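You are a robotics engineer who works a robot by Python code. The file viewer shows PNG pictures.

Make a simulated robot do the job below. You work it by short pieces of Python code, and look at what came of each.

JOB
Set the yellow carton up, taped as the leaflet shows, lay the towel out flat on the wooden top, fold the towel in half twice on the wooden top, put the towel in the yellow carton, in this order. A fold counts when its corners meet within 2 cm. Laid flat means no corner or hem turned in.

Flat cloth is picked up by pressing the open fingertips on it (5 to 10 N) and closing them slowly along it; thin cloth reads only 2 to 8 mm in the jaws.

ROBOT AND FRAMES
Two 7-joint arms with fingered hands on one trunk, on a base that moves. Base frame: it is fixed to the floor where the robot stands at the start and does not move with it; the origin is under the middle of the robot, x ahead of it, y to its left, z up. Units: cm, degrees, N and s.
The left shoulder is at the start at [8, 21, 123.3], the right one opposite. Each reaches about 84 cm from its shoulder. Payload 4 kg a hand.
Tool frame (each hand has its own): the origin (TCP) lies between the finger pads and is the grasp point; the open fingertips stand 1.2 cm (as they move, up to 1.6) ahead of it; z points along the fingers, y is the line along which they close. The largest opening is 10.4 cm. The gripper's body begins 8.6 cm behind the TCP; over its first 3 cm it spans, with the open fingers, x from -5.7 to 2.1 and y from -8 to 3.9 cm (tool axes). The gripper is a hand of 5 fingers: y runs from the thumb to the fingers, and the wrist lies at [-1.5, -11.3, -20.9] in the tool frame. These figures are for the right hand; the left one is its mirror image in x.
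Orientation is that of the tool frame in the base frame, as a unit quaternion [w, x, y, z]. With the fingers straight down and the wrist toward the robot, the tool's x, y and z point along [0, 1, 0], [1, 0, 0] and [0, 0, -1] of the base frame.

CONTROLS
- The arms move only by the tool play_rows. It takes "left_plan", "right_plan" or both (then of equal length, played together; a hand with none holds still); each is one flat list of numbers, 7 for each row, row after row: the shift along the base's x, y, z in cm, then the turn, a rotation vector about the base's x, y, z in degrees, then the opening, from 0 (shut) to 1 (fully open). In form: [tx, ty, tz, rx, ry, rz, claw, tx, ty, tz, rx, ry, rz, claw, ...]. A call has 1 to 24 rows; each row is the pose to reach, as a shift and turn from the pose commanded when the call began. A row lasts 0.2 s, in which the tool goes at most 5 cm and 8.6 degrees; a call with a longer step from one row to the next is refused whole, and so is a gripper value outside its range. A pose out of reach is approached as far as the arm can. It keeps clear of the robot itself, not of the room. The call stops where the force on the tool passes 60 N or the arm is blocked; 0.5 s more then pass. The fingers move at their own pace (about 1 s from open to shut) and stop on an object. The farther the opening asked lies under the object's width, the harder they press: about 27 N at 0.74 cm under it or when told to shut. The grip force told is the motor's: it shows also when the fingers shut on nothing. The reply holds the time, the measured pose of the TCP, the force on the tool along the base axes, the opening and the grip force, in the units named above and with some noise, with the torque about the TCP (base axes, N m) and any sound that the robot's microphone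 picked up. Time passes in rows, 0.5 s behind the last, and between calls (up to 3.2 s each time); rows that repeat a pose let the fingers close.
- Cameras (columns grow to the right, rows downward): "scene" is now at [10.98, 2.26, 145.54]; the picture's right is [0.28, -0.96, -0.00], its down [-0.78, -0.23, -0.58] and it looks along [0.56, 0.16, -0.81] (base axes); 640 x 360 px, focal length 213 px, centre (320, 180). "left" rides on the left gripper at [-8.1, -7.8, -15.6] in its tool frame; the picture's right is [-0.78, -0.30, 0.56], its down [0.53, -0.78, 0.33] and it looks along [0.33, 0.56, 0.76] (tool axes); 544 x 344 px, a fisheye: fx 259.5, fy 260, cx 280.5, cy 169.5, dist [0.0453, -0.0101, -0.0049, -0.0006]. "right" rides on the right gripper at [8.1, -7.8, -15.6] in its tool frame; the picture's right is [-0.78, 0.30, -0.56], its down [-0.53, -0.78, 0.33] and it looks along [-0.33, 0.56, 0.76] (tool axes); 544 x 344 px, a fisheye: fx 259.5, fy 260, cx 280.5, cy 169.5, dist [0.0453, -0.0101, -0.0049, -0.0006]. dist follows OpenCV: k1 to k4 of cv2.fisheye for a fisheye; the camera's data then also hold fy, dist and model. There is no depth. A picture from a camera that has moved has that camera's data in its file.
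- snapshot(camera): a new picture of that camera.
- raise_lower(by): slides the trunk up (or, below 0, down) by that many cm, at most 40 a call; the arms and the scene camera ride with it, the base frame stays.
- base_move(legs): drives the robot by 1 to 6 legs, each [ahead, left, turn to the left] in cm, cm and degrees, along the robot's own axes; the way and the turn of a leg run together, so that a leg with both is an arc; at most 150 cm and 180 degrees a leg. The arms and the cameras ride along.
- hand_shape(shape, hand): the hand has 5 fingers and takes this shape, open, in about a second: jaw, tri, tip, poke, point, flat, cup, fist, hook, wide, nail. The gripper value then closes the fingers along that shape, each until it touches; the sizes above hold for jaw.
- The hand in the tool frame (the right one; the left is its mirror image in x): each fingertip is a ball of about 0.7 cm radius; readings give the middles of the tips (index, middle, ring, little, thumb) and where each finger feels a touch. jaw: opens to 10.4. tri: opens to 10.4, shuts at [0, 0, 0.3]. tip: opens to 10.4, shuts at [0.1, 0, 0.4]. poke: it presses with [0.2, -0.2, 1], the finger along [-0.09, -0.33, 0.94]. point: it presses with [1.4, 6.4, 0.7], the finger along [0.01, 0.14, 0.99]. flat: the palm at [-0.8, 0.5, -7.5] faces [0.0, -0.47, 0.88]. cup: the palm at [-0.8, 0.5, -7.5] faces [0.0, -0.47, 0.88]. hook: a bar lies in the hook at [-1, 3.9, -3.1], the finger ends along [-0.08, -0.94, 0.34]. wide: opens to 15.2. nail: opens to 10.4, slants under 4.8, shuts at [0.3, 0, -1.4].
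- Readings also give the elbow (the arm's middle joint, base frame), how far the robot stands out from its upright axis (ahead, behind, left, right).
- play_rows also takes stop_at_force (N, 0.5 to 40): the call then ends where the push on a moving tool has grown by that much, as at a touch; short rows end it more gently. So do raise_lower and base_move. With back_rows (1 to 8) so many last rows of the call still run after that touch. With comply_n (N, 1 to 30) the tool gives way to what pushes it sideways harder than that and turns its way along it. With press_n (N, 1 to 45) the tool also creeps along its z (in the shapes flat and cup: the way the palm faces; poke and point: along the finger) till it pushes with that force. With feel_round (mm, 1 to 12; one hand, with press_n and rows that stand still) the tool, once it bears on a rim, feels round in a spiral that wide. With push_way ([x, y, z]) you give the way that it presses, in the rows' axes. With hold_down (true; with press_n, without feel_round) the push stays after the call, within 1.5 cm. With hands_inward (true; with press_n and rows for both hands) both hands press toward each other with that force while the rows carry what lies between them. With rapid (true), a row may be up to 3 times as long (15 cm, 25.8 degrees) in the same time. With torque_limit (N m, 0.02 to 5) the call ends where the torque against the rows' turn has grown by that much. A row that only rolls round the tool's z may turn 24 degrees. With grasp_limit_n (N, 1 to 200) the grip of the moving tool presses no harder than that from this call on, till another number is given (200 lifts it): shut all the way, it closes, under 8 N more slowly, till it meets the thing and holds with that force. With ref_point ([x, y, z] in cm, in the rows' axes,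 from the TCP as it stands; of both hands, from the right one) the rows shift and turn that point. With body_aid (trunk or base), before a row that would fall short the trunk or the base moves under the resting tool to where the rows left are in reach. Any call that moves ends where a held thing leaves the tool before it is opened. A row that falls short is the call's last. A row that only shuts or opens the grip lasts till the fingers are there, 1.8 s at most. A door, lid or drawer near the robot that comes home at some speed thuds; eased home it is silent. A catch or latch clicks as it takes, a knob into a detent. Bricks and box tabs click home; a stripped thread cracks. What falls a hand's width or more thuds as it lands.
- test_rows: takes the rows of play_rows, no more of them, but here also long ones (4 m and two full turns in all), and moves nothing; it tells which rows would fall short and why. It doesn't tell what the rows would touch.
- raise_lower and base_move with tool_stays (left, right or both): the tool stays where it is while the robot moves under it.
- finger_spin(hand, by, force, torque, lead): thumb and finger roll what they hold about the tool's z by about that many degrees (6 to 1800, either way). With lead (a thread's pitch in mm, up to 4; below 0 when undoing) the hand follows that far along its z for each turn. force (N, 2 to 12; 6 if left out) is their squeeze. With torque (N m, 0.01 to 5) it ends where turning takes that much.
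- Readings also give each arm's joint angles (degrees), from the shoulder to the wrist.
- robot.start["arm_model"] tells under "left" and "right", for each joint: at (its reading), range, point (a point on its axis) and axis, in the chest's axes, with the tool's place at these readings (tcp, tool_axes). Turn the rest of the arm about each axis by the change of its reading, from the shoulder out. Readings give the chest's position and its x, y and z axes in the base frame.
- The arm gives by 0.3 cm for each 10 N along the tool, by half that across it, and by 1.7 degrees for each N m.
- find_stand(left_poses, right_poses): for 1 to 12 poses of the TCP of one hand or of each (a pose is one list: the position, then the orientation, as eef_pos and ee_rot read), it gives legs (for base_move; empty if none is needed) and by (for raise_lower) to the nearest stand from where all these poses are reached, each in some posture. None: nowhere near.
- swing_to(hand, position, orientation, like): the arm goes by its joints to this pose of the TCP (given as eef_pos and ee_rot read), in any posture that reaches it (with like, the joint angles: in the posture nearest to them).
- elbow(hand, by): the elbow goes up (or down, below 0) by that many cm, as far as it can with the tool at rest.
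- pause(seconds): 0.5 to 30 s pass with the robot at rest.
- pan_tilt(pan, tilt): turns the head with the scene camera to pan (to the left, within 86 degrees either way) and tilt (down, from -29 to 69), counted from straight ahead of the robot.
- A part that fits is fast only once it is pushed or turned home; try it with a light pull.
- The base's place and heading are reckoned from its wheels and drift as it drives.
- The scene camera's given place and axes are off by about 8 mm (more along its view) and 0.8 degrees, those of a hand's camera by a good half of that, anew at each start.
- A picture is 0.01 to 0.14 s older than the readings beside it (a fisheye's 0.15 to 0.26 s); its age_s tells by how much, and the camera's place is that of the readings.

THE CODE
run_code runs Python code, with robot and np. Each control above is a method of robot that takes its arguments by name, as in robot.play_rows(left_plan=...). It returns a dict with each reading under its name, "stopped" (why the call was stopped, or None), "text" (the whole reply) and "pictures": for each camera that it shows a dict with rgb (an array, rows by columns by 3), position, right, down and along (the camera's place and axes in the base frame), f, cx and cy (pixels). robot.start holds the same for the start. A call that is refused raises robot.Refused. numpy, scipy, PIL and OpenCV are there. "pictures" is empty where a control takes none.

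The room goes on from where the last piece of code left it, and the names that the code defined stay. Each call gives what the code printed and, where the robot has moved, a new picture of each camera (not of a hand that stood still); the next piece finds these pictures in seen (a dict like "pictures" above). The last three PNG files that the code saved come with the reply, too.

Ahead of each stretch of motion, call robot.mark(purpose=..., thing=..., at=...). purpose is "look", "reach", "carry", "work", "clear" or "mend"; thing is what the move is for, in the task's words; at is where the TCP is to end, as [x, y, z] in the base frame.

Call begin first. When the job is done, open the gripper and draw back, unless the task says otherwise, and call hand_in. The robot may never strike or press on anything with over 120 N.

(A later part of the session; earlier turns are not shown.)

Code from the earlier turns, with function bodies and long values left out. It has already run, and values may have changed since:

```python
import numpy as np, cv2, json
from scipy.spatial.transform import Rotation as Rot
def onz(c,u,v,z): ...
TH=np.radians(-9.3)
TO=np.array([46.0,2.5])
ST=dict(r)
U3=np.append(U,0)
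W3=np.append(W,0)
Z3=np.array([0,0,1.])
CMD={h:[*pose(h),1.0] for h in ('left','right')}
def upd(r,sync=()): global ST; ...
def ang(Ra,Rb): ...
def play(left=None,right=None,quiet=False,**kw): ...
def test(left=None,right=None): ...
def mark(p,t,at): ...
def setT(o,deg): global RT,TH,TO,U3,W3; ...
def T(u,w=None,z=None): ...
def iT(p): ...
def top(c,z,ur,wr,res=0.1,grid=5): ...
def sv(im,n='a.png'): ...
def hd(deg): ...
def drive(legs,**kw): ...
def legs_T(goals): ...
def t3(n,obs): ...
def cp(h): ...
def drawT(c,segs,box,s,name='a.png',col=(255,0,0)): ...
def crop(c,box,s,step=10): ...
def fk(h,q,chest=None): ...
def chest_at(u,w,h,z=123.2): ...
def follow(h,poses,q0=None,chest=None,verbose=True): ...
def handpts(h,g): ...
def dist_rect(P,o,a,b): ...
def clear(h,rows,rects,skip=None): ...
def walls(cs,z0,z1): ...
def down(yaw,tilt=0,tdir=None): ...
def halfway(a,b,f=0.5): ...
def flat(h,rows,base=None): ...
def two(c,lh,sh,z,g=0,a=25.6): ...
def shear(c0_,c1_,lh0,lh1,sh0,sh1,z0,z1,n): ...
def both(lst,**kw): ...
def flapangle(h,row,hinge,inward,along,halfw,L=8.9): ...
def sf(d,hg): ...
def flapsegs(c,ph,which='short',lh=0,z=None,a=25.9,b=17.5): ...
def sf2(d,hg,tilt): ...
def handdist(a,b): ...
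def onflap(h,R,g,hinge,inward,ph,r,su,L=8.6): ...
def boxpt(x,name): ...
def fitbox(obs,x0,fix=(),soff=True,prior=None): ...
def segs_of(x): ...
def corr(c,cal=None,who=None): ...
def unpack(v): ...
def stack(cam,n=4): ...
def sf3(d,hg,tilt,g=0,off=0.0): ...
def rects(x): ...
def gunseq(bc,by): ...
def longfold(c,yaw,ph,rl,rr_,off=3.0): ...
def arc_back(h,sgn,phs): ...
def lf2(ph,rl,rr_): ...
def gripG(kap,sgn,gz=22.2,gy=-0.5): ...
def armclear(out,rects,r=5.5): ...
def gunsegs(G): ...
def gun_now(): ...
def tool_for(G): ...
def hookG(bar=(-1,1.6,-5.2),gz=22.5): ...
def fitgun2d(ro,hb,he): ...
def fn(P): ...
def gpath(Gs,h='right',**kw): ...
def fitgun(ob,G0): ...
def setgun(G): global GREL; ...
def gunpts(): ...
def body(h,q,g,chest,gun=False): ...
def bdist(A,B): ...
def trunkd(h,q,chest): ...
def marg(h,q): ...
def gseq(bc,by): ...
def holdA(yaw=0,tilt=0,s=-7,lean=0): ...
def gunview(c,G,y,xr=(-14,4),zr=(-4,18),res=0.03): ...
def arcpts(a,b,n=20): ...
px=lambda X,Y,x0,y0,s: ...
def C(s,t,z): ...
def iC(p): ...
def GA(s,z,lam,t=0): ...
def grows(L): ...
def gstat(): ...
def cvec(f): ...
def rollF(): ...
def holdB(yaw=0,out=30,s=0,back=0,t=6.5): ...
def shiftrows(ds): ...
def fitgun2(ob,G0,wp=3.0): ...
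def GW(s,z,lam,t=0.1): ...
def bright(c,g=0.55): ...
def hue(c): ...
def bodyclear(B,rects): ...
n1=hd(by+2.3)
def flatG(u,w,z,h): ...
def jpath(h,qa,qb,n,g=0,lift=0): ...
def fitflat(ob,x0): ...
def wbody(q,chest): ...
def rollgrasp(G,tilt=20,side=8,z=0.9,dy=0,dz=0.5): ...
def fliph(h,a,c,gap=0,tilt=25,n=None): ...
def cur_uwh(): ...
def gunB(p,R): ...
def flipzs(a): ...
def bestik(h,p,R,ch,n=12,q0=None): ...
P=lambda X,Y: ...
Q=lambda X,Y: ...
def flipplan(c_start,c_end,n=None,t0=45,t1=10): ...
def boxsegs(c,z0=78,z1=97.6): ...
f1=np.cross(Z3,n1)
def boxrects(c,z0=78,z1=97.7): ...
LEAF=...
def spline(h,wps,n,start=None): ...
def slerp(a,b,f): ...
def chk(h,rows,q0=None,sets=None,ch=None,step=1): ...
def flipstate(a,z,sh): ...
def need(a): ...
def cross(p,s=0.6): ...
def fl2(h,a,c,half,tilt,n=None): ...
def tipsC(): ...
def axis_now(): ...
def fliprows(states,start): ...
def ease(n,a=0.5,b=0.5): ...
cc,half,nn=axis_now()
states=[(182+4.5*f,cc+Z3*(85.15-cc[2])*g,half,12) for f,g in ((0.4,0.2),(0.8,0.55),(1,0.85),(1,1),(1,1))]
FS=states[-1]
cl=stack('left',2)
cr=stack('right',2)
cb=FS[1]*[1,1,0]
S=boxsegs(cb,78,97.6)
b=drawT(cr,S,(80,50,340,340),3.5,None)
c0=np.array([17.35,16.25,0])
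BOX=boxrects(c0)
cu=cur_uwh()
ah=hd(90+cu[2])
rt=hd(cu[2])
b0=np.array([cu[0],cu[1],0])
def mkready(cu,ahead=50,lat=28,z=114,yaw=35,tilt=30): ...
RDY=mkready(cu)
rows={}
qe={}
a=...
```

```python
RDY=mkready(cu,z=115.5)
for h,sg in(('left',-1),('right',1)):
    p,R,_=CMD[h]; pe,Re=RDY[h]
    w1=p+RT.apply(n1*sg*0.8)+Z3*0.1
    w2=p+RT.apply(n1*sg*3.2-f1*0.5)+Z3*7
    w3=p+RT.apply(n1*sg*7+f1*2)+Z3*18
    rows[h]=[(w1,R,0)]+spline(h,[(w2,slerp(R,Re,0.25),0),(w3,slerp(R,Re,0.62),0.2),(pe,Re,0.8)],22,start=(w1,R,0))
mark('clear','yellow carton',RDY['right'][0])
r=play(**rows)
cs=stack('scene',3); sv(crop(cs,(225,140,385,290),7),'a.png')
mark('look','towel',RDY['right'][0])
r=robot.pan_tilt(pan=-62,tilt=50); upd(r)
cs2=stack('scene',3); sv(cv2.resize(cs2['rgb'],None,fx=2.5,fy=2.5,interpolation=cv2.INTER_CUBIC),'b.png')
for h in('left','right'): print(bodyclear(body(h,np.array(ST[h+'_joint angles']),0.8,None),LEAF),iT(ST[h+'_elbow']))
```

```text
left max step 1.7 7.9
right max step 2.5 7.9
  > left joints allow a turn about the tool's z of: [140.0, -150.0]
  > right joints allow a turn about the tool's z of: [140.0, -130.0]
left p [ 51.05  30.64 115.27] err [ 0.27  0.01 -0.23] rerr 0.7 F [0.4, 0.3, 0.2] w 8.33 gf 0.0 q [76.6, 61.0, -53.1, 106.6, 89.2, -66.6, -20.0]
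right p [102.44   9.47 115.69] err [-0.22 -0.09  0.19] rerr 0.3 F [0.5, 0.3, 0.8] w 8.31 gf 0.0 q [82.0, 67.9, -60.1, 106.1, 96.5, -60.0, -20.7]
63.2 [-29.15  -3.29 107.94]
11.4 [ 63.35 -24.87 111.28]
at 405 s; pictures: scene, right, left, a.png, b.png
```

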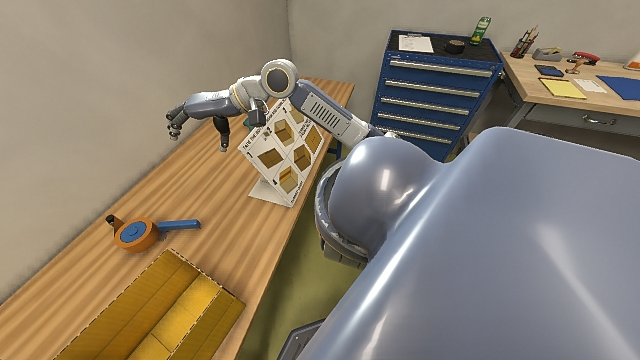

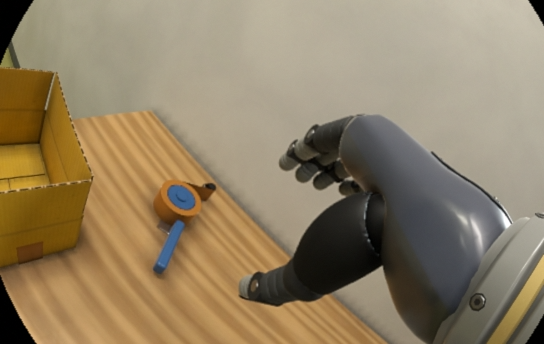

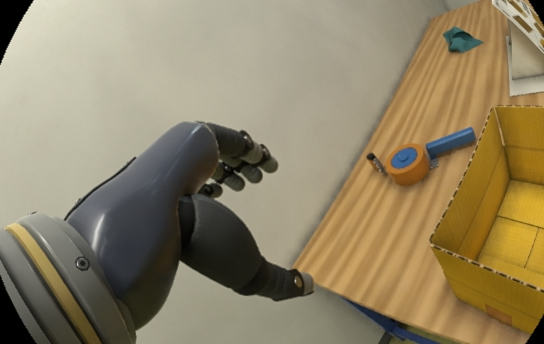

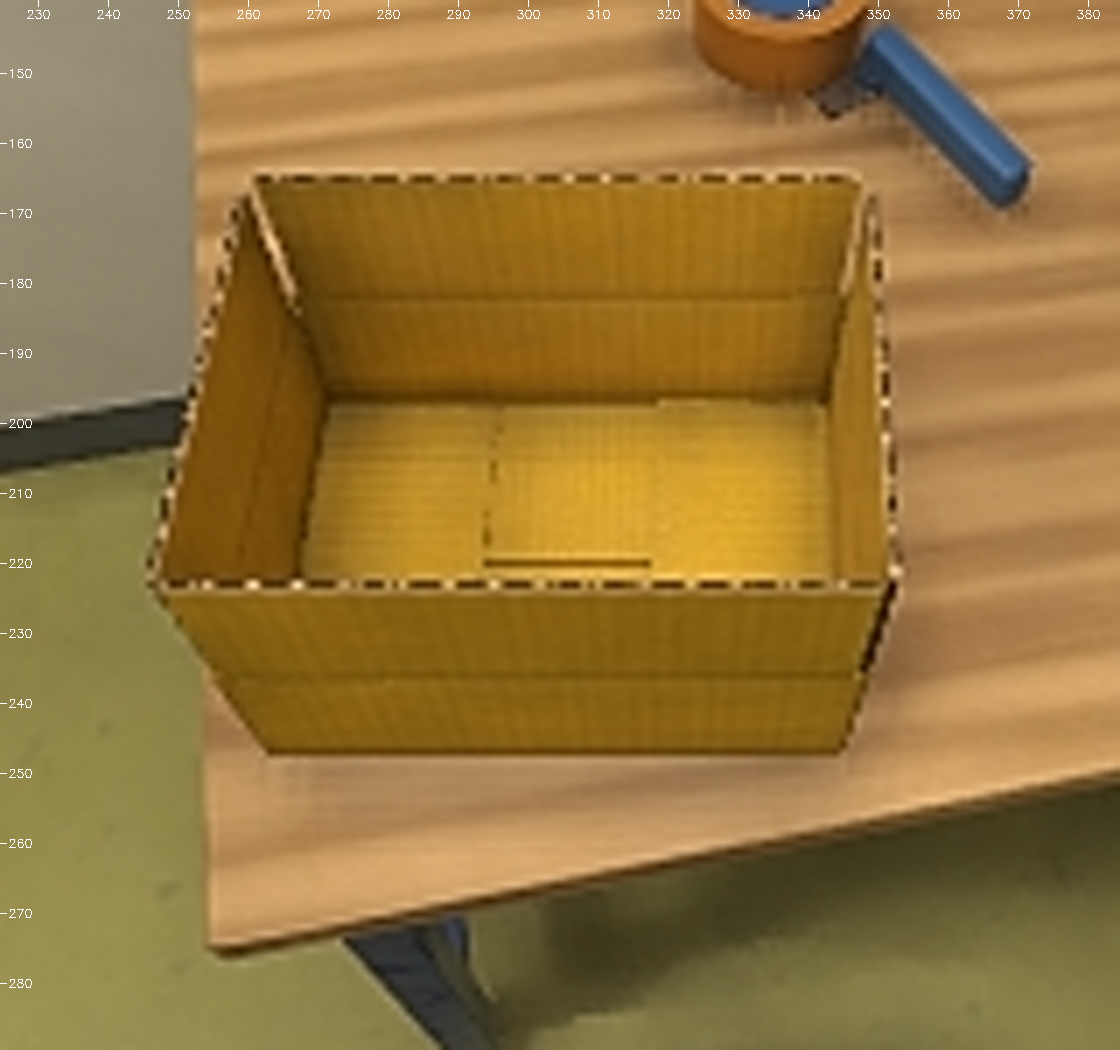

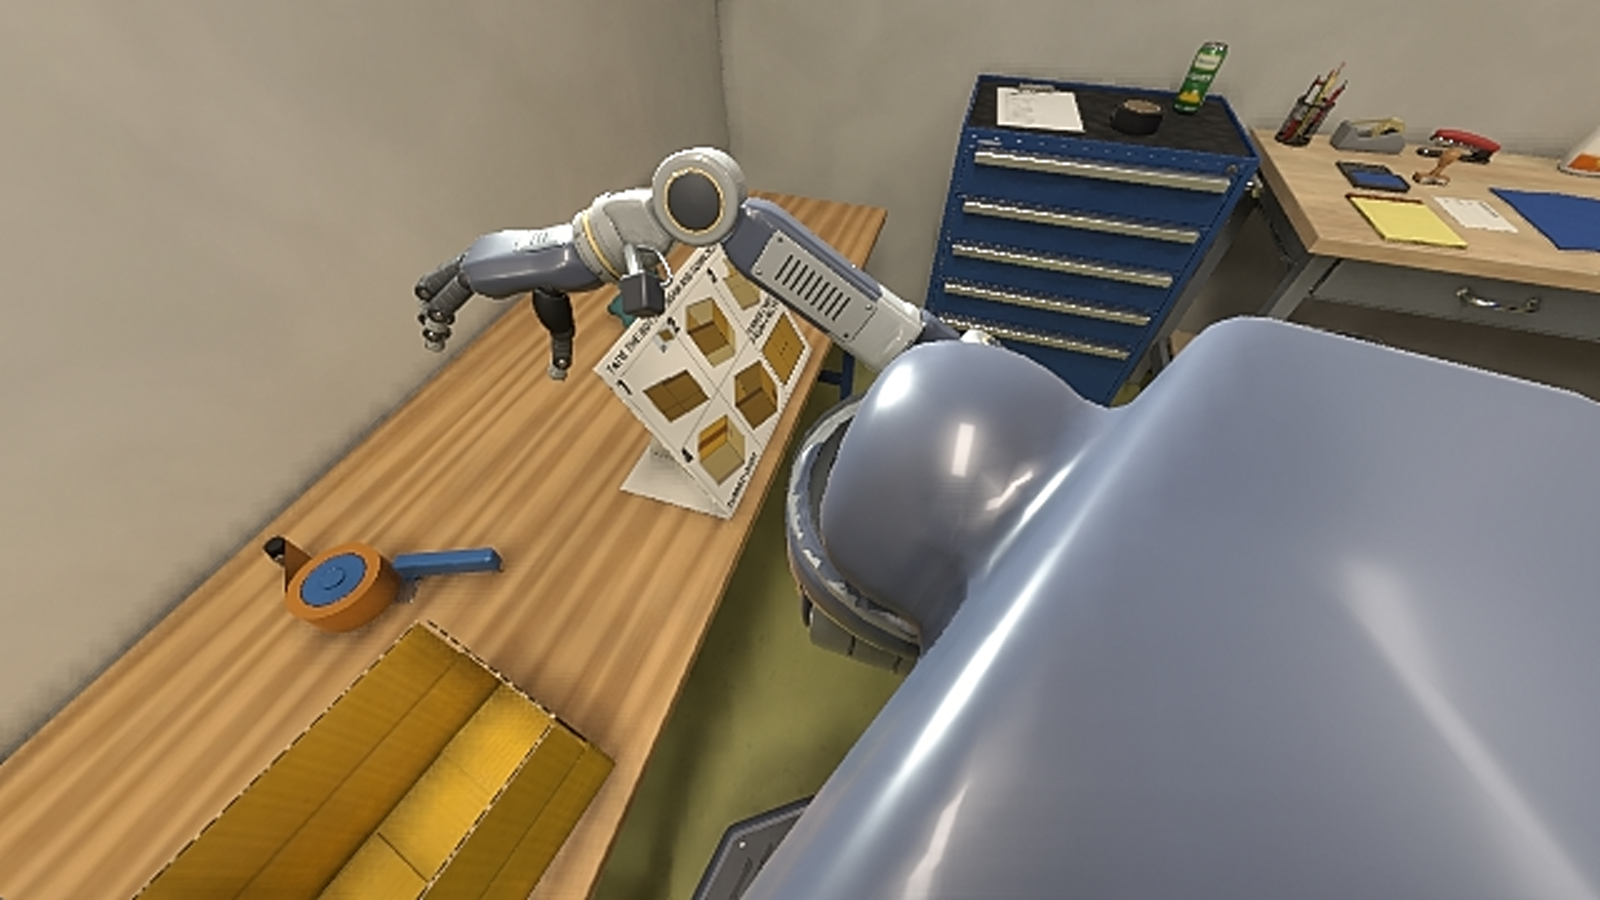

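```python
CARTON_PIC=cs
P=lambda X,Y:px(X,Y,225,140,7)
for nm,a,z in [('FLtop',(255,180),97.7),('FRtop',(865,182),97.7),('NRtop',(890,585),97.7),('NLtop',(160,585),97.7),('NLfoot',(268,755),78),('NRfoot',(843,755),78)]: print(nm,iT(onz(cs,*P(*a),z)))
print('table NL',iT(onz(cs,*P(207,945),78)))
sv(cv2.resize(cs['rgb'],None,fx=2.5,fy=2.5,interpolation=cv2.INTER_CUBIC),'a.png')
Q=lambda X,Y:np.array([X/2.5-.3,Y/2.5-.3])
print('table NR',iT(onz(cs2,*Q(886,208),78)))
for z in (85,90,95,100,105,110):
    print(z,'cab FL',iT(onz(cs2,*Q(965,125),z)).round(0),'FR',iT(onz(cs2,*Q(1258,160),z)).round(0),'BL',iT(onz(cs2,*Q(980,76),z)).round(0),'bench FL',iT(onz(cs2,*Q(1308,250),z)).round(0),'BL',iT(onz(cs2,*Q(1252,128),z)).round(0),'edge',iT(onz(cs2,*Q(1598,280),z)).round(0))
print('room corner',[iT(onz(cs2,*Q(726,150),z)).round(0) for z in (70,80,90,100)])
```

```text
FLtop [ 7.25 27.29 97.7 ]
FRtop [31.97 21.61 97.7 ]
NRtop [27.73  4.35 97.7 ]
NLtop [ 2.93  9.86 97.7 ]
NLfoot [ 2.19 10.09 78.  ]
NRfoot [27.87  4.41 78.  ]
table NL [-0.88  2.49 78.  ]
table NR [170.05  -1.76  78.  ]
85 cab FL [217. -18.  85.] FR [211. -99.  85.] BL [270. -19.  85.] bench FL [160. -97.  85.] BL [ 237. -104.   85.] edge [ 162. -151.   85.]
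90 cab FL [201. -18.  90.] FR [196. -93.  90.] BL [250. -19.  90.] bench FL [149. -91.  90.] BL [220. -97.  90.] edge [ 151. -140.   90.]
95 cab FL [186. -18.  95.] FR [181. -87.  95.] BL [230. -19.  95.] bench FL [138. -85.  95.] BL [203. -90.  95.] edge [ 139. -130.   95.]
100 cab FL [170. -18. 100.] FR [165. -80. 100.] BL [210. -19. 100.] bench FL [127. -79. 100.] BL [185. -84. 100.] edge [ 128. -119.  100.]
105 cab FL [155. -18. 105.] FR [150. -74. 105.] BL [190. -19. 105.] bench FL [116. -72. 105.] BL [168. -77. 105.] edge [ 117. -109.  105.]
110 cab FL [139. -19. 110.] FR [135. -67. 110.] BL [170. -19. 110.] bench FL [105. -66. 110.] BL [151. -70. 110.] edge [106. -98. 110.]
room corner [array([217.,  65.,  70.]), array([192.,  54.,  80.]), array([166.,  43.,  90.]), array([141.,  32., 100.])]
at 405 s; pictures: a.png
```

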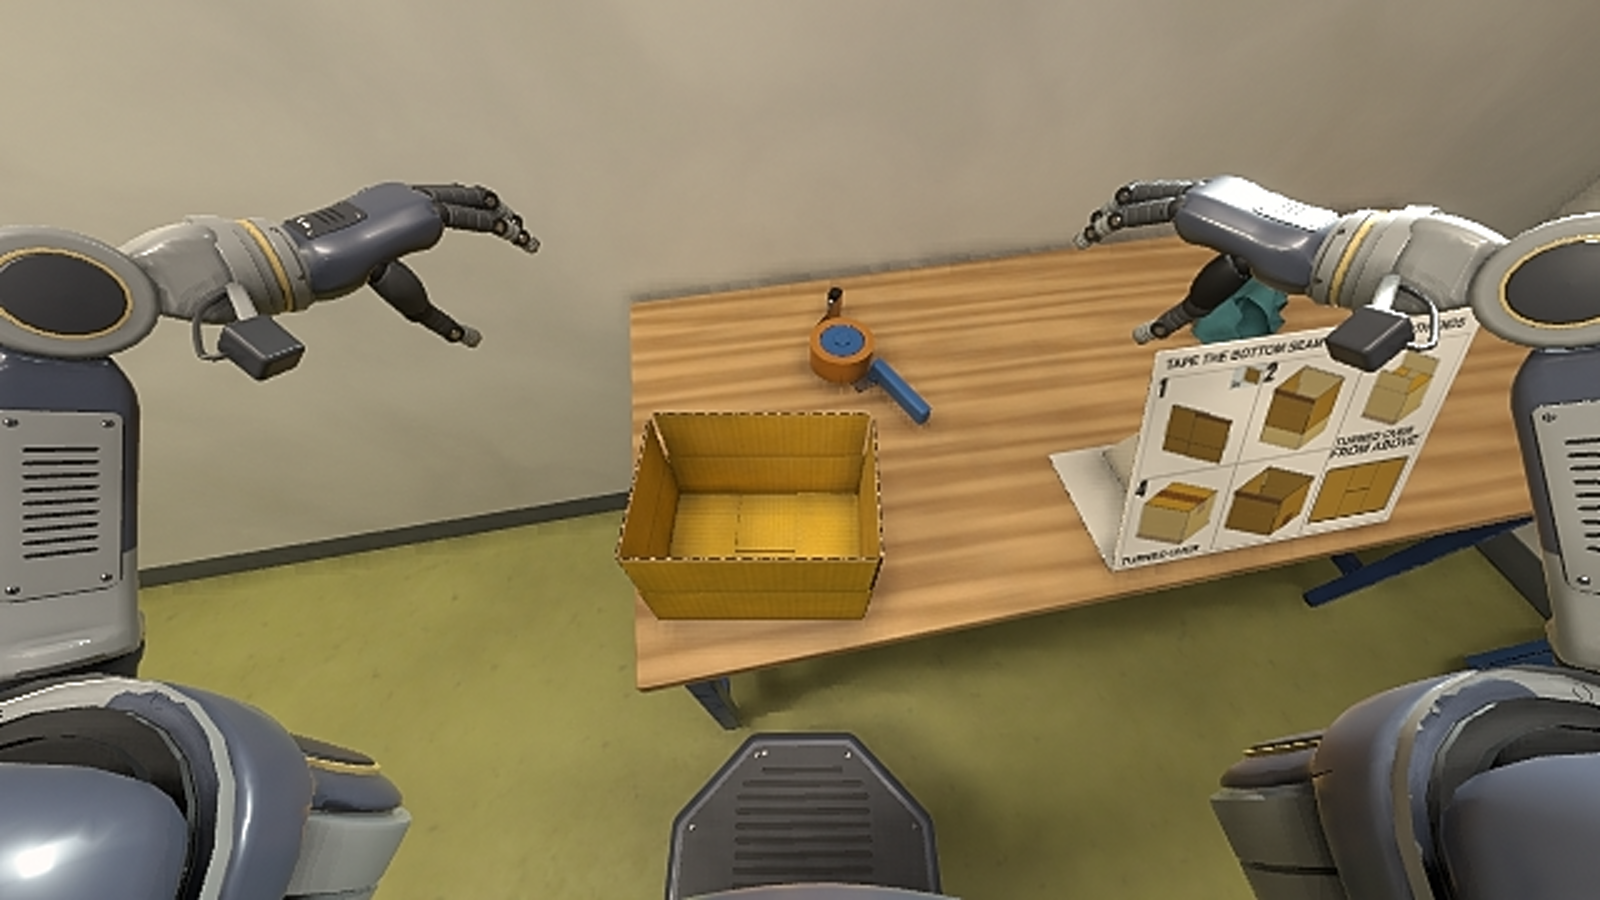

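```python
print('cab foot',iT(onz(cs,*Q(1465,660),0)),iT(onz(cs,*Q(1465,660),5)),'skirt',iT(onz(cs,*Q(1475,545),0)),iT(onz(cs,*Q(1545,618),0)),'leg foot',iT(onz(cs,*Q(1310,603),0)), iT(onz(cs,*Q(738,728),0)))
print('back skirt',iT(onz(cs,*Q(620,510),0)),iT(onz(cs,*Q(145,588),0)))
print('towel',[iT(onz(cs,*Q(*a),79)).round(0) for a in((1195,333),(1255,280),(1288,300),(1280,330))])
print(ST['stands out'])
```

```text
cab foot [190.97 -18.31   0.  ] [185.   -18.17   5.  ] skirt [222.73   7.75   0.  ] [221.71 -13.95   0.  ] leg foot [162.98   3.28   0.  ] [3.81 6.65 0.  ]
back skirt [-23.    74.44   0.  ] [-156.58   78.51    0.  ]
towel [array([100.,  40.,  79.]), array([120.,  51.,  79.]), array([122.,  44.,  79.]), array([115.,  38.,  79.])]
[56.4, 27.0, 53.1, 55.1]
at 405 s; pictures: none, as the robot has not moved
```

```python
mark('reach','towel',T(100,27,115.5))
r=drive(legs_T([(128,-24,0)]))
r=robot.pan_tilt(pan=0,tilt=50); upd(r)
print(cur_uwh())
cs=stack('scene',4); cl=stack('left',4); cr=stack('right',4)
tb=[((-1,2,78),(170,0,78)),((170,0,78),(170,70,78)),((-1,70,78),(170,70,78))]
lf=[((62,3.3,78),(104,3.3,78)),((104,3.3,78),(104,17.3,105.5)),((62,17.3,105.5),(104,17.3,105.5)),((104,3.3,78),(104,22.5,78))]
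a=drawT(cs,tb+lf,(0,0,640,360),3,'a.png')
sv(np.hstack([cv2.resize(cl['rgb'],None,fx=1.8,fy=1.8),cv2.resize(cr['rgb'],None,fx=1.8,fy=1.8)]),'b.png')
```

```text
None [171.82, -43.68, 81.7] [129.13 -22.62   0.  ]
[129.09 -22.62   1.6 ]
at 412 s; pictures: scene, right, left, a.png, b.png
```

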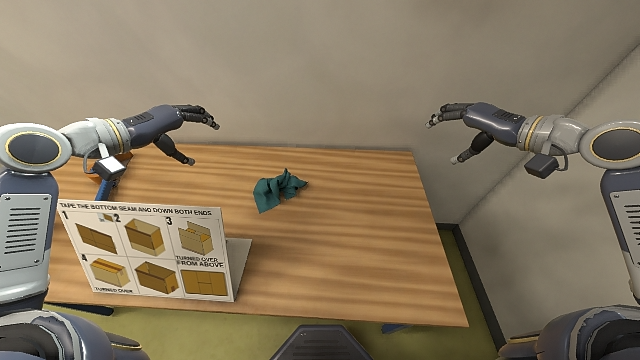

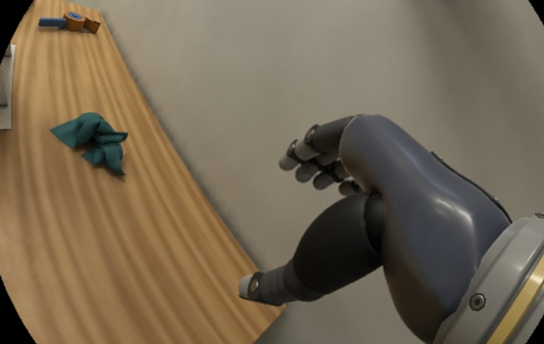

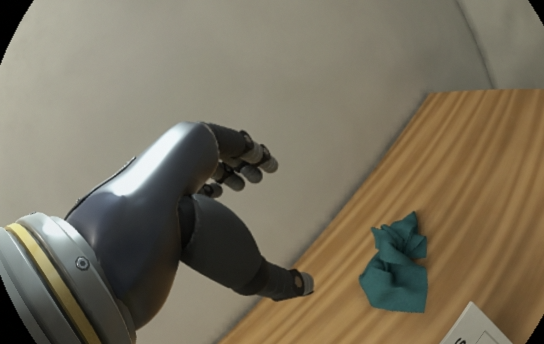

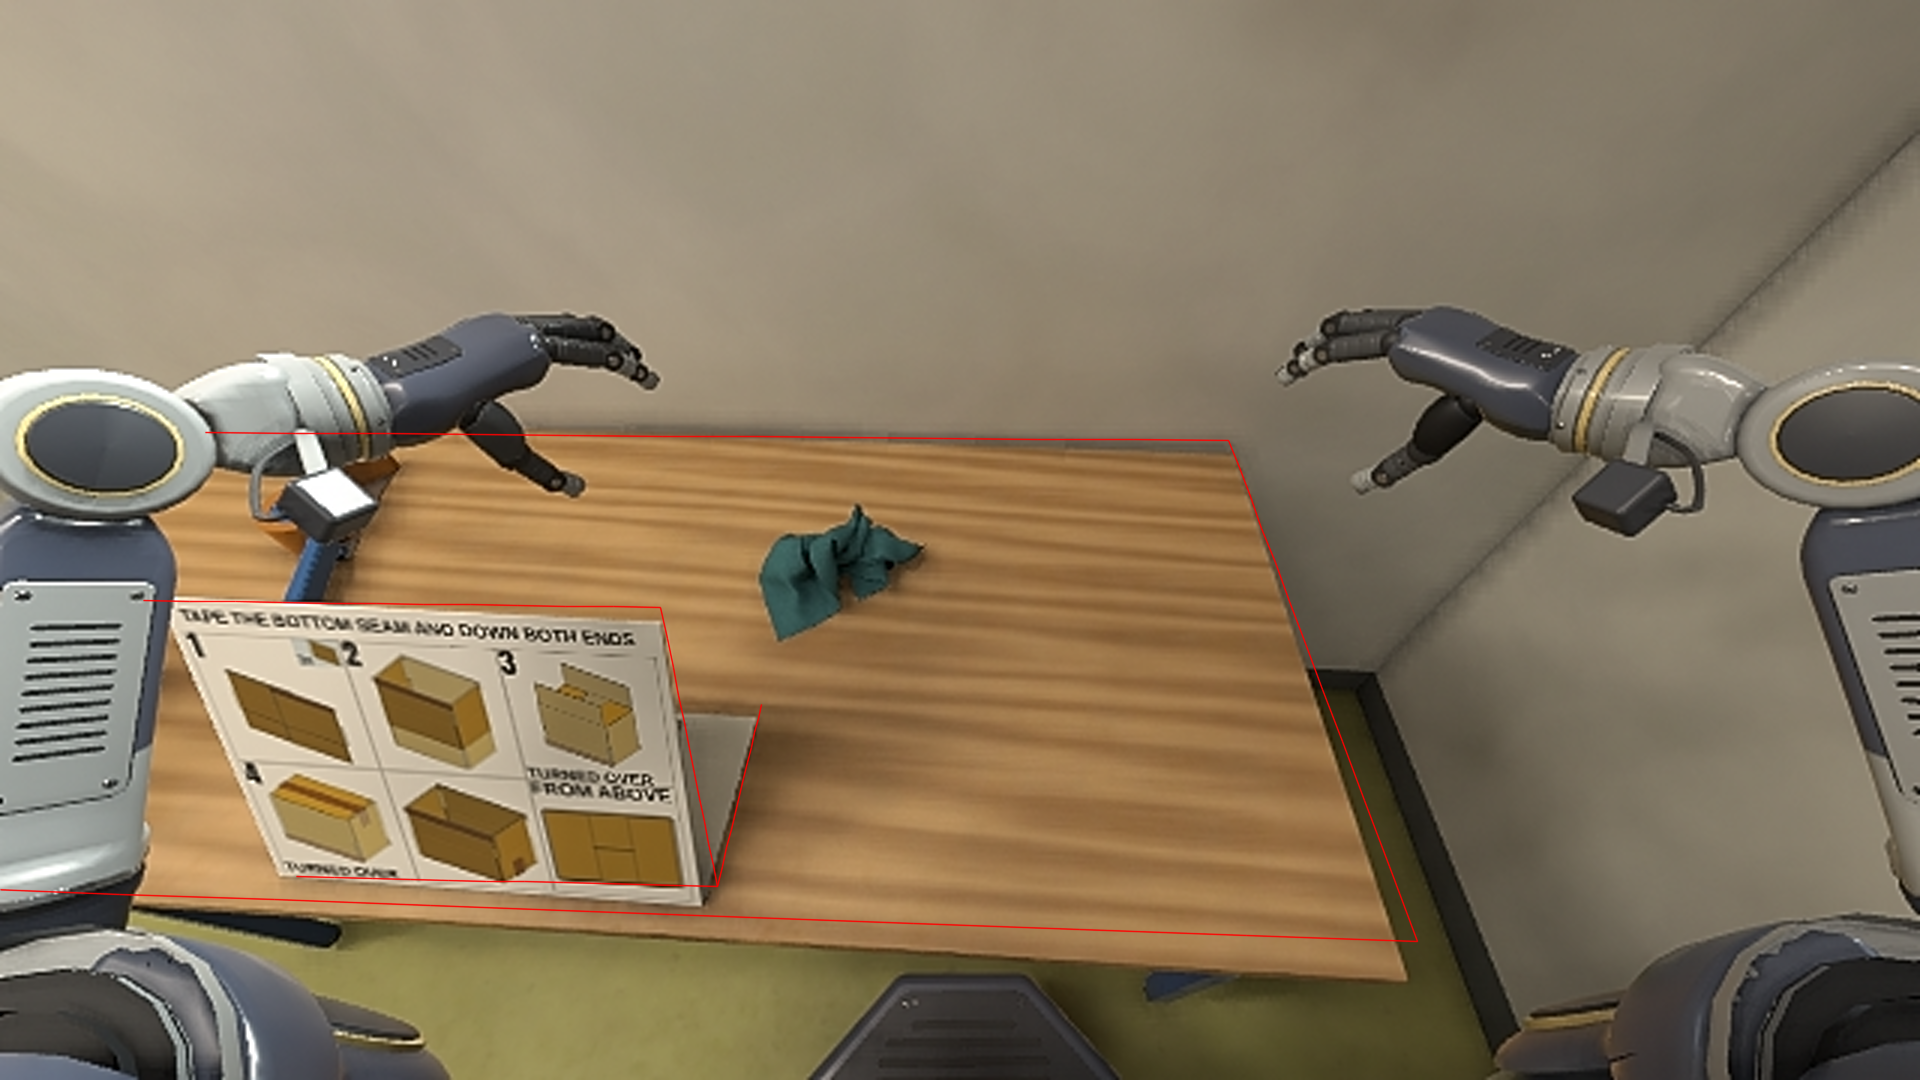

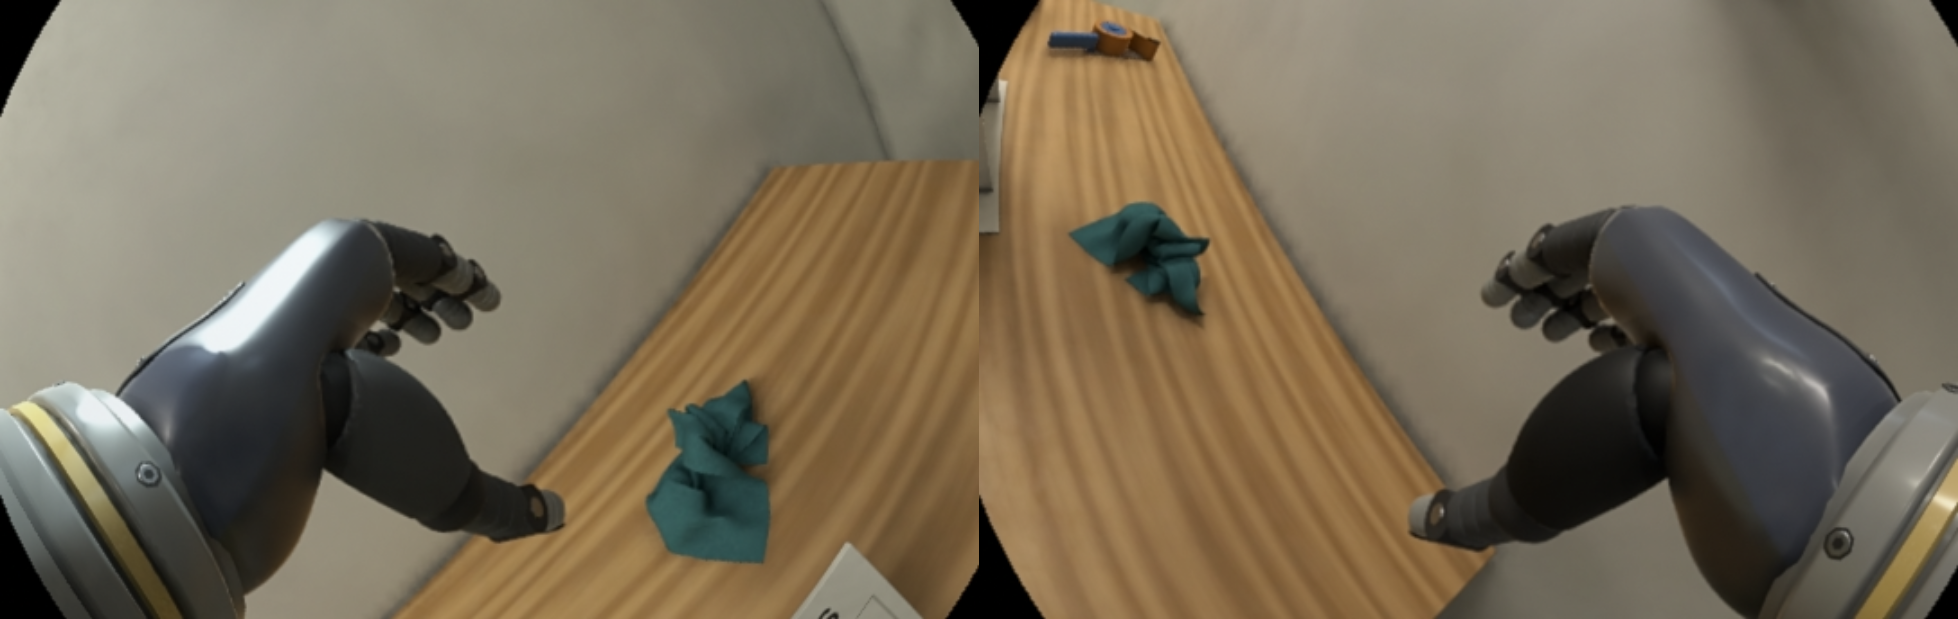

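```python
Q=lambda X,Y:np.array([X/3-.33,Y/3-.33]); B=lambda X,Y:np.array([X/1.8-.22,Y/1.8-.22])
for nm,a,z in [('table NR',(1406,979),78),('table FR',(1234,454),78),('near edge',(140,905),78),('far edge',(640,437),78),('leaf BR',(703,903),78.2),('leaf BL',(282,877),78.2),('leaf base RB',(757,718),78.2),('leaf TR',(662,621),105.5),('leaf TL',(172,598),105.5)]: print(nm,iT(onz(cs,*Q(*a),z)))
t3('table FR',[(cs,*Q(1234,454)),(cl,*B(772,168))]); t3('leaf TR',[(cs,*Q(662,621)),(cl,*B(848,541))])
t3('cornerA',[(cs,*Q(780,641)),(cl,*B(765,563)),(cr,*B(1068-979,235))])
t3('cornerB',[(cs,*Q(924,548)),(cl,*B(746,379)),(cr,*B(1204-979,316))])
t3('cornerC',[(cs,*Q(858,504)),(cl,*B(668,410)),(cr,*B(1210-979,240))])
def br(c,g=1.8):
    o=dict(c); o['rgb']=(255*(c['rgb']/255.)**(1/g)).astype(np.uint8); return o
a=crop(br(cl,1.5),(345,200,440,320),8); b=crop(br(cr,1.5),(40,85,140,205),8)
sv(np.hstack([a,b]),'a.png'); sv(crop(br(cs,1.5),(243,160,318,220),14),'b.png')
```

```text
table NR [167.79  -3.    78.  ]
table FR [170.1   66.51  78.  ]
near edge [48.62  0.49 78.  ]
far edge [73.32 69.49 78.  ]
leaf BR [103.18   1.7   78.2 ]
leaf BL [60.89  3.13 78.2 ]
leaf base RB [104.08  20.55  78.2 ]
leaf TR [104.62  15.95 105.5 ]
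leaf TL [ 64.3   17.49 105.5 ]
table FR [170.66  67.69  77.17] [0.16, 0.16]
leaf TR [104.06  16.65 104.51] [0.06, 0.06]
cornerA [104.53  30.76  78.07] [0.12, 0.06, 0.08]
cornerB [122.06  45.44  79.36] [0.24, 0.19, 0.08]
cornerC [112.81  48.81  84.29] [0.16, 0.15, 0.11]
at 412 s; pictures: a.png, b.png
```

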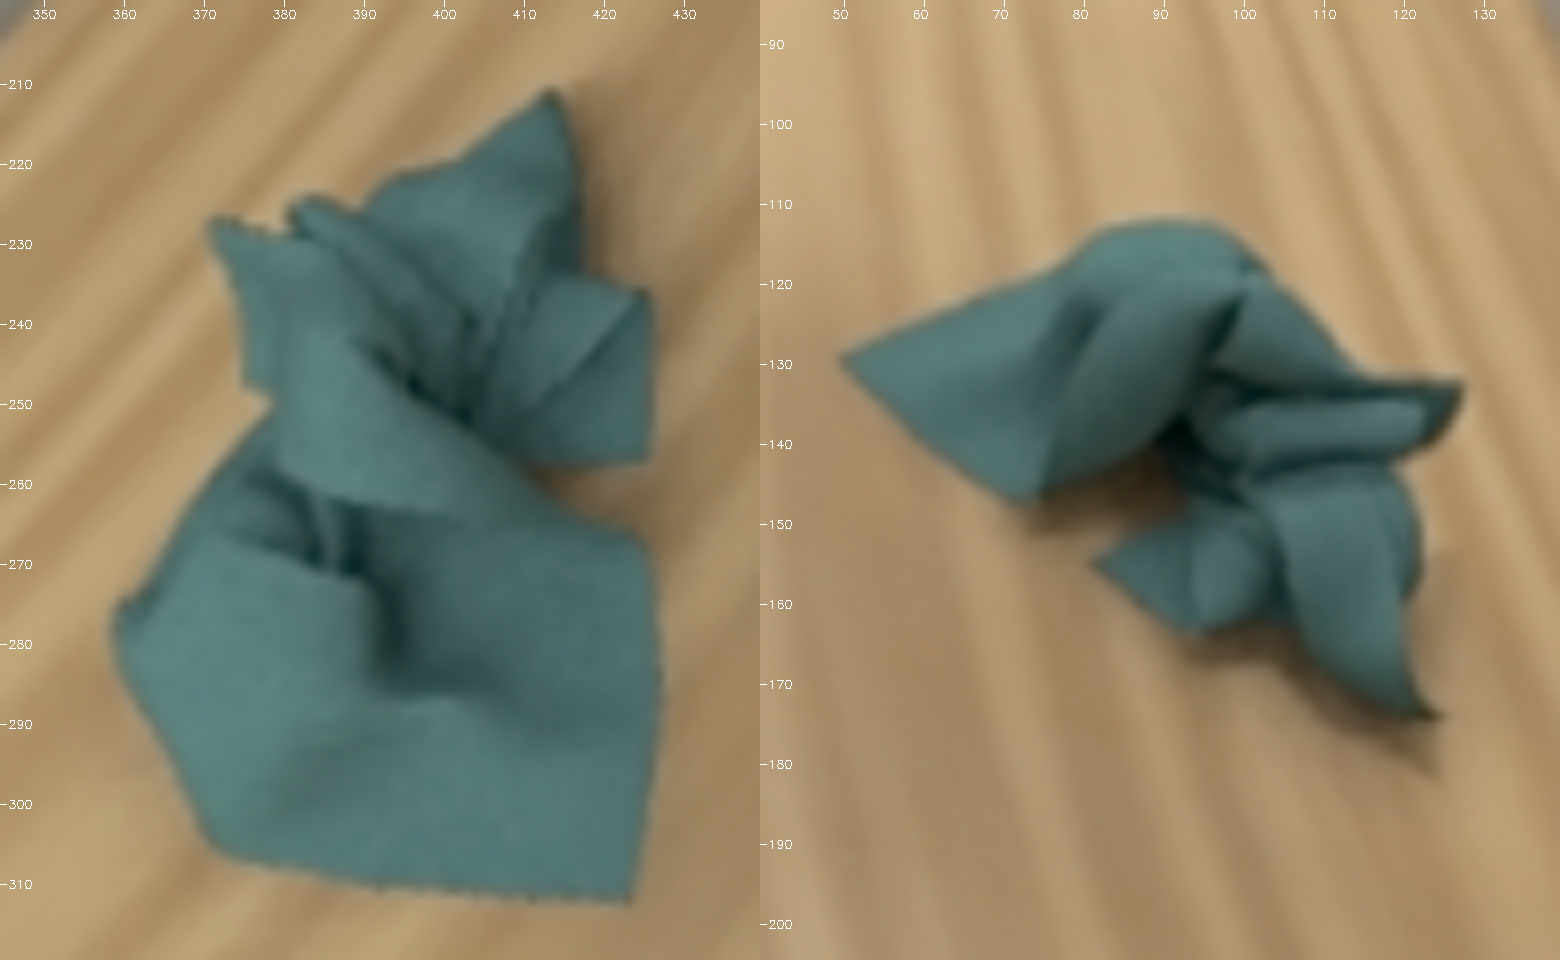

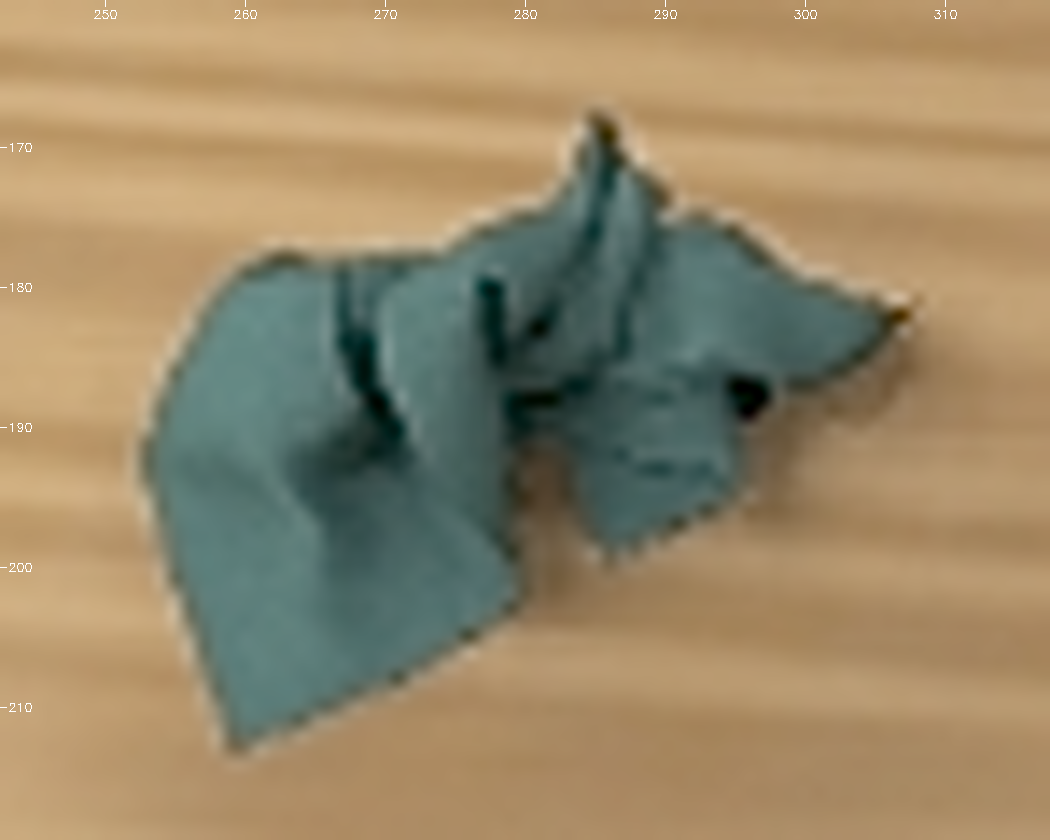

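```python
print(TO,np.degrees(TH),U3,W3)
def rereg(p_meas,p_true,dth):
    """move the table frame so that the point now measured at p_meas reads p_true; dth = measured heading of the u axis"""
    global TO,TH,RT,U3,W3
    Pw=T(p_meas[0],p_meas[1],0); TH=TH+np.radians(dth); RT=Rot.from_rotvec([0,0,TH]); U3=RT.apply([1,0,0]); W3=RT.apply([0,1,0]); TO=Pw-RT.apply([p_true[0],p_true[1],0])
rereg((60.9,3.1),(62.2,3.4),-1.7)
for nm,a,z in [('table NR',(1406,979),78),('table FR',(1234,454),78),('near edge',(140,905),78),('far edge',(640,437),78),('leaf BR',(703,903),78.2),('leaf base RB',(757,718),78.2),('leaf TR',(662,621),105)]: print(nm,iT(onz(cs,*Q(*a),z)))
cA=t3('cornerA',[(cs,*Q(780,641)),(cl,*B(765,563)),(cr,*B(1068-979,235))])
print(cur_uwh())
LEAF=[(np.array([62.0,3.2,78]),np.array([43,0,0.]),np.array([0,14.8,27.3])),(np.array([62.0,22.5,78]),np.array([43,0,0.]),np.array([0,-6,24.]))]
TABLE=[(np.array([-1,0.5,78.]),np.array([171,0,0.]),np.array([0,70,0.]))]
CAB=[(np.array([183,-15,95.]),np.array([50,0,0.]),np.array([0,-70,0.])),(np.array([183,-15,0.]),np.array([0,0,95.]),np.array([0,-70,0.]))]
sv(np.hstack([top(br(c,1.4),78.3,(97,128),(27,58),0.05) for c in(cs,cl,cr)]),'a.png')
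for h in('left','right'):
  for yaw in (70,90,105,120,135):
    p=T(cA[0]+1,cA[1]+3,79.3); R=down(yaw)
    o=follow(h,[(p+Z3*30+RT.apply([12,0,0]),R),(p+Z3*12+RT.apply([4,0,0]),R),(p,R)],verbose=False); q=o[-1][0]
    print(h,yaw,'ep %.1f'%o[-1][1],q.round(0),'leaf',bodyclear(body(h,q,0.4,None),LEAF),'elb',iT(o[-1][3][3]).round(0))
```

```text
[48.5  0.8  0. ] -9.9 [ 0.99 -0.17  0.  ] [0.17 0.99 0.  ]
table NR [169.23   0.48  78.  ]
table FR [169.47  70.02  78.  ]
near edge [50.    0.42 78.  ]
far edge [72.64 70.13 78.  ]
leaf BR [104.5    3.26  78.2 ]
leaf base RB [104.84  22.12  78.2 ]
leaf TR [105.22  17.85 105.  ]
cornerA [104.99  32.34  78.07] [0.12, 0.06, 0.08]
[131.12 -20.29   3.3 ]
left 70 ep 0.0 [ 53.  51. -90.  72.  53. -42.  -0.] leaf -3.7 elb [ 89.  -2. 105.]
left 90 ep 0.0 [ 51.  52. -96.  77.  31. -46.  40.] leaf -3.3 elb [ 89.  -1. 105.]
left 105 ep 0.0 [ 47.  54. -98.  78.  22. -55.  64.] leaf -3.8 elb [ 90.   1. 106.]
left 120 ep 0.0 [  41.   57. -100.   76.   21.  -65.   83.] leaf -4.9 elb [ 91.   3. 108.]
left 135 ep 0.0 [  34.   59. -101.   72.   24.  -74.   99.] leaf -4.6 elb [ 92.   6. 109.]
right 70 ep 2.2 [-49.  67. -68.   2.  26. -57.  93.] leaf 0.2 elb [131.   7. 111.]
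right 90 ep 0.7 [-47.  67. -73.   2.  33. -48.  74.] leaf 1.7 elb [132.   8. 111.]
right 105 ep 0.0 [-41.  65. -72.   9.  35. -43.  58.] leaf 3.8 elb [134.  10. 111.]
right 120 ep 0.0 [-33.  65. -82.  18.  50. -37.  41.] leaf 3.3 elb [137.  12. 111.]
right 135 ep 0.0 [-30.  64. -79.  18.  64. -32.  12.] leaf 2.9 elb [138.  12. 110.]
at 412 s; pictures: a.png
```

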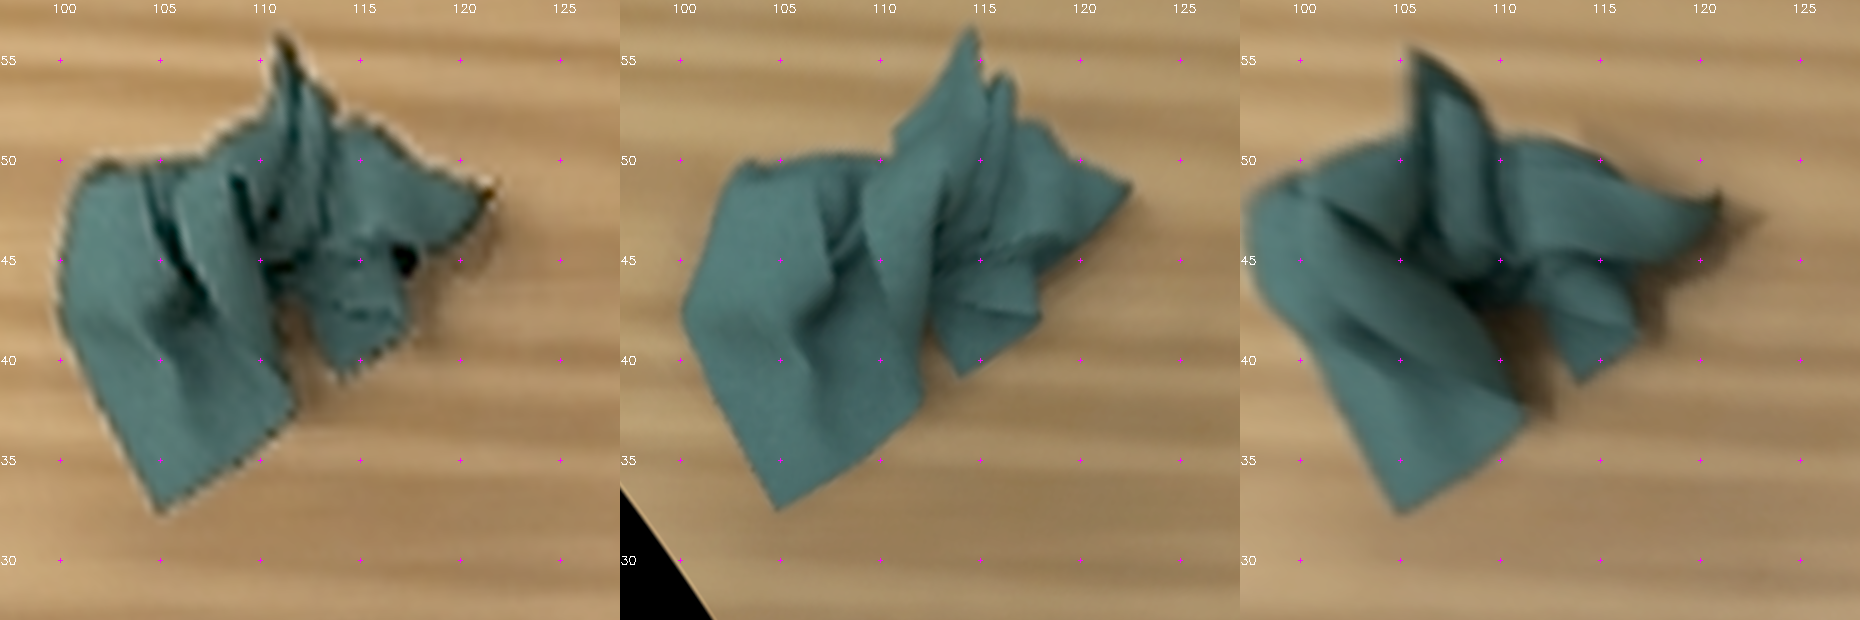

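```python
qL=np.array(ST['left_joint angles']); qR=np.array(ST['right_joint angles'])
for stand in [(131,-20,18),(131,-20,25),(127,-20,18)]:
    ch=chest_at(*stand,z=123.4); pl_=fk('left',qL,ch)[0]; BL=body('left',qL,0.8,ch)
    print(stand,'left tcp',iT(pl_).round(0),'leaf',bodyclear(BL,LEAF),'right tcp',iT(fk('right',qR,ch)[0]).round(0))
    for yaw in (80,90,100,110):
        p=T(cA[0]+0.8,cA[1]+3.2,79.3); R=down(yaw)
        o=follow('right',[(p+Z3*25+RT.apply([12,2,0]),R),(p+Z3*12+RT.apply([3,1,0]),R),(p,R)],qR,ch,verbose=False); q=o[-1][0]
        Bs=[body('right',x[0],0.45,ch) for x in o]
        print('  ',yaw,'ep %.1f'%o[-1][1],q.round(0),'leaf',[float(bodyclear(b,LEAF)) for b in Bs],'hands',[round(float(bdist(b,BL)),1) for b in Bs],'elb',iT(o[-1][3][3]).round(0))
```

```text
(131, -20, 18) left tcp [ 90.  19. 115.] leaf 7.2 right tcp [143.  36. 116.]
   80 ep 0.0 [-24.  64. -85.  25.  34. -66.  94.] leaf [17.2, 5.0, 1.4] hands [15.5, 11.5, 15.9] elb [132.  15. 110.]
   90 ep 0.0 [-17.  63. -86.  33.  32. -63.  88.] leaf [16.5, 5.8, 1.9] hands [16.1, 11.7, 17.2] elb [135.  17. 110.]
   100 ep 0.0 [-12.  62. -88.  39.  31. -58.  80.] leaf [16.2, 6.8, 3.1] hands [17.0, 12.2, 18.6] elb [137.  18. 110.]
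   110 ep 0.0 [ -8.  62. -88.  43.  32. -53.  70.] leaf [16.3, 5.8, 4.2] hands [18.4, 13.1, 20.0] elb [139.  18. 109.]
(131, -20, 25) left tcp [ 85.  13. 115.] leaf 10.5 right tcp [136.  37. 116.]
   80 ep 0.0 [-10.  63. -88.  38.  32. -72.  99.] leaf [17.2, 5.0, 1.5] hands [22.3, 17.3, 20.0] elb [133.  19. 110.]
   90 ep 0.0 [ -4.  62. -89.  45.  29. -68.  92.] leaf [16.5, 5.8, 1.9] hands [22.6, 17.3, 21.5] elb [136.  20. 109.]
   100 ep 0.0 [  0.  61. -90.  50.  28. -62.  84.] leaf [16.2, 6.8, 3.1] hands [23.4, 17.7, 23.1] elb [138.  21. 109.]
   110 ep 0.0 [  5.  60. -91.  53.  28. -57.  74.] leaf [16.3, 5.8, 4.2] hands [24.6, 18.5, 24.3] elb [140.  21. 109.]
(127, -20, 18) left tcp [ 86.  19. 115.] leaf 7.2 right tcp [139.  36. 116.]
   80 ep 0.0 [-12.  62. -89.  41.  31. -71.  97.] leaf [17.2, 5.0, 1.5] hands [19.2, 14.1, 18.6] elb [133.  18. 110.]
   90 ep 0.0 [ -7.  62. -90.  47.  29. -66.  90.] leaf [16.5, 5.8, 1.9] hands [19.8, 14.4, 20.1] elb [135.  19. 109.]
   100 ep 0.0 [ -2.  61. -91.  51.  28. -61.  82.] leaf [16.2, 6.8, 3.1] hands [20.9, 15.1, 21.6] elb [138.  19. 109.]
   110 ep 0.0 [  2.  60. -91.  54.  29. -55.  72.] leaf [16.3, 5.8, 4.2] hands [22.3, 16.3, 22.8] elb [139.  19. 109.]
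at 412 s; pictures: none, as the robot has not moved
```

```python
RA=down(108); pA=T(cA[0]+0.6,cA[1]+3.2,79.3)
mark('reach','towel',pA)
drive(legs_T([(131,-20,20)]))
R0=CMD['right'][1]
rows=spline('right',[(T(124,37,106),slerp(R0,RA,0.6),0.6),(pA+Z3*12+RT.apply([4,1,0]),RA,0.45)],12)
chk('right',rows,sets={'leaf':LEAF})
t=test(right=rows+[(pA,RA,0.45)])
if 'every row is in reach' in t['text']:
    play(right=rows)
    cs=stack('scene',3); cl=stack('left',3); cr=stack('right',4)
    sv(cv2.resize(br(cr,1.4)['rgb'],None,fx=3,fy=3,interpolation=cv2.INTER_CUBIC),'a.png')
    sv(np.hstack([top(br(c,1.4),78.3,(97,128),(27,58),0.05) for c in(cs,cl,cr)]),'b.png')
```

```text
None [171.98, -43.22, 98.3] [131.23 -19.8    0.  ]
right max step 3.7 5.8
right ep 0.0 marg [28, 33, 36, 37, 40, 44, 43, 42, 41, 42, 42, 43] q [  8.  68. -82.  68.  33. -72.  67.]
    leaf [37.2, 34.5, 32.0, 28.2, 24.0, 20.0, 16.2, 12.6, 9.4, 7.0, 6.0, 6.0]
every row is in reach
right fingertips at the last pose, as now bent (base frame): [[156.8, 20.9, 78.9], [158.4, 21.1, 78.9], [160.0, 21.3, 79.2], [161.6, 21.3, 80.8], [158.4, 11.2, 79.0]]
  > right joints allow a turn about the tool's z of: [70.0, -110.0]
right p [161.94  16.57  91.12] err [-0.17  0.25 -0.18] rerr 0.3 F [0.4, -0.7, -0.2] w 4.58 gf 0.0 q [8.6, 68.7, -83.4, 69.1, 33.8, -72.1, 67.5]
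at 417 s; pictures: scene, right, left, a.png, b.png
```

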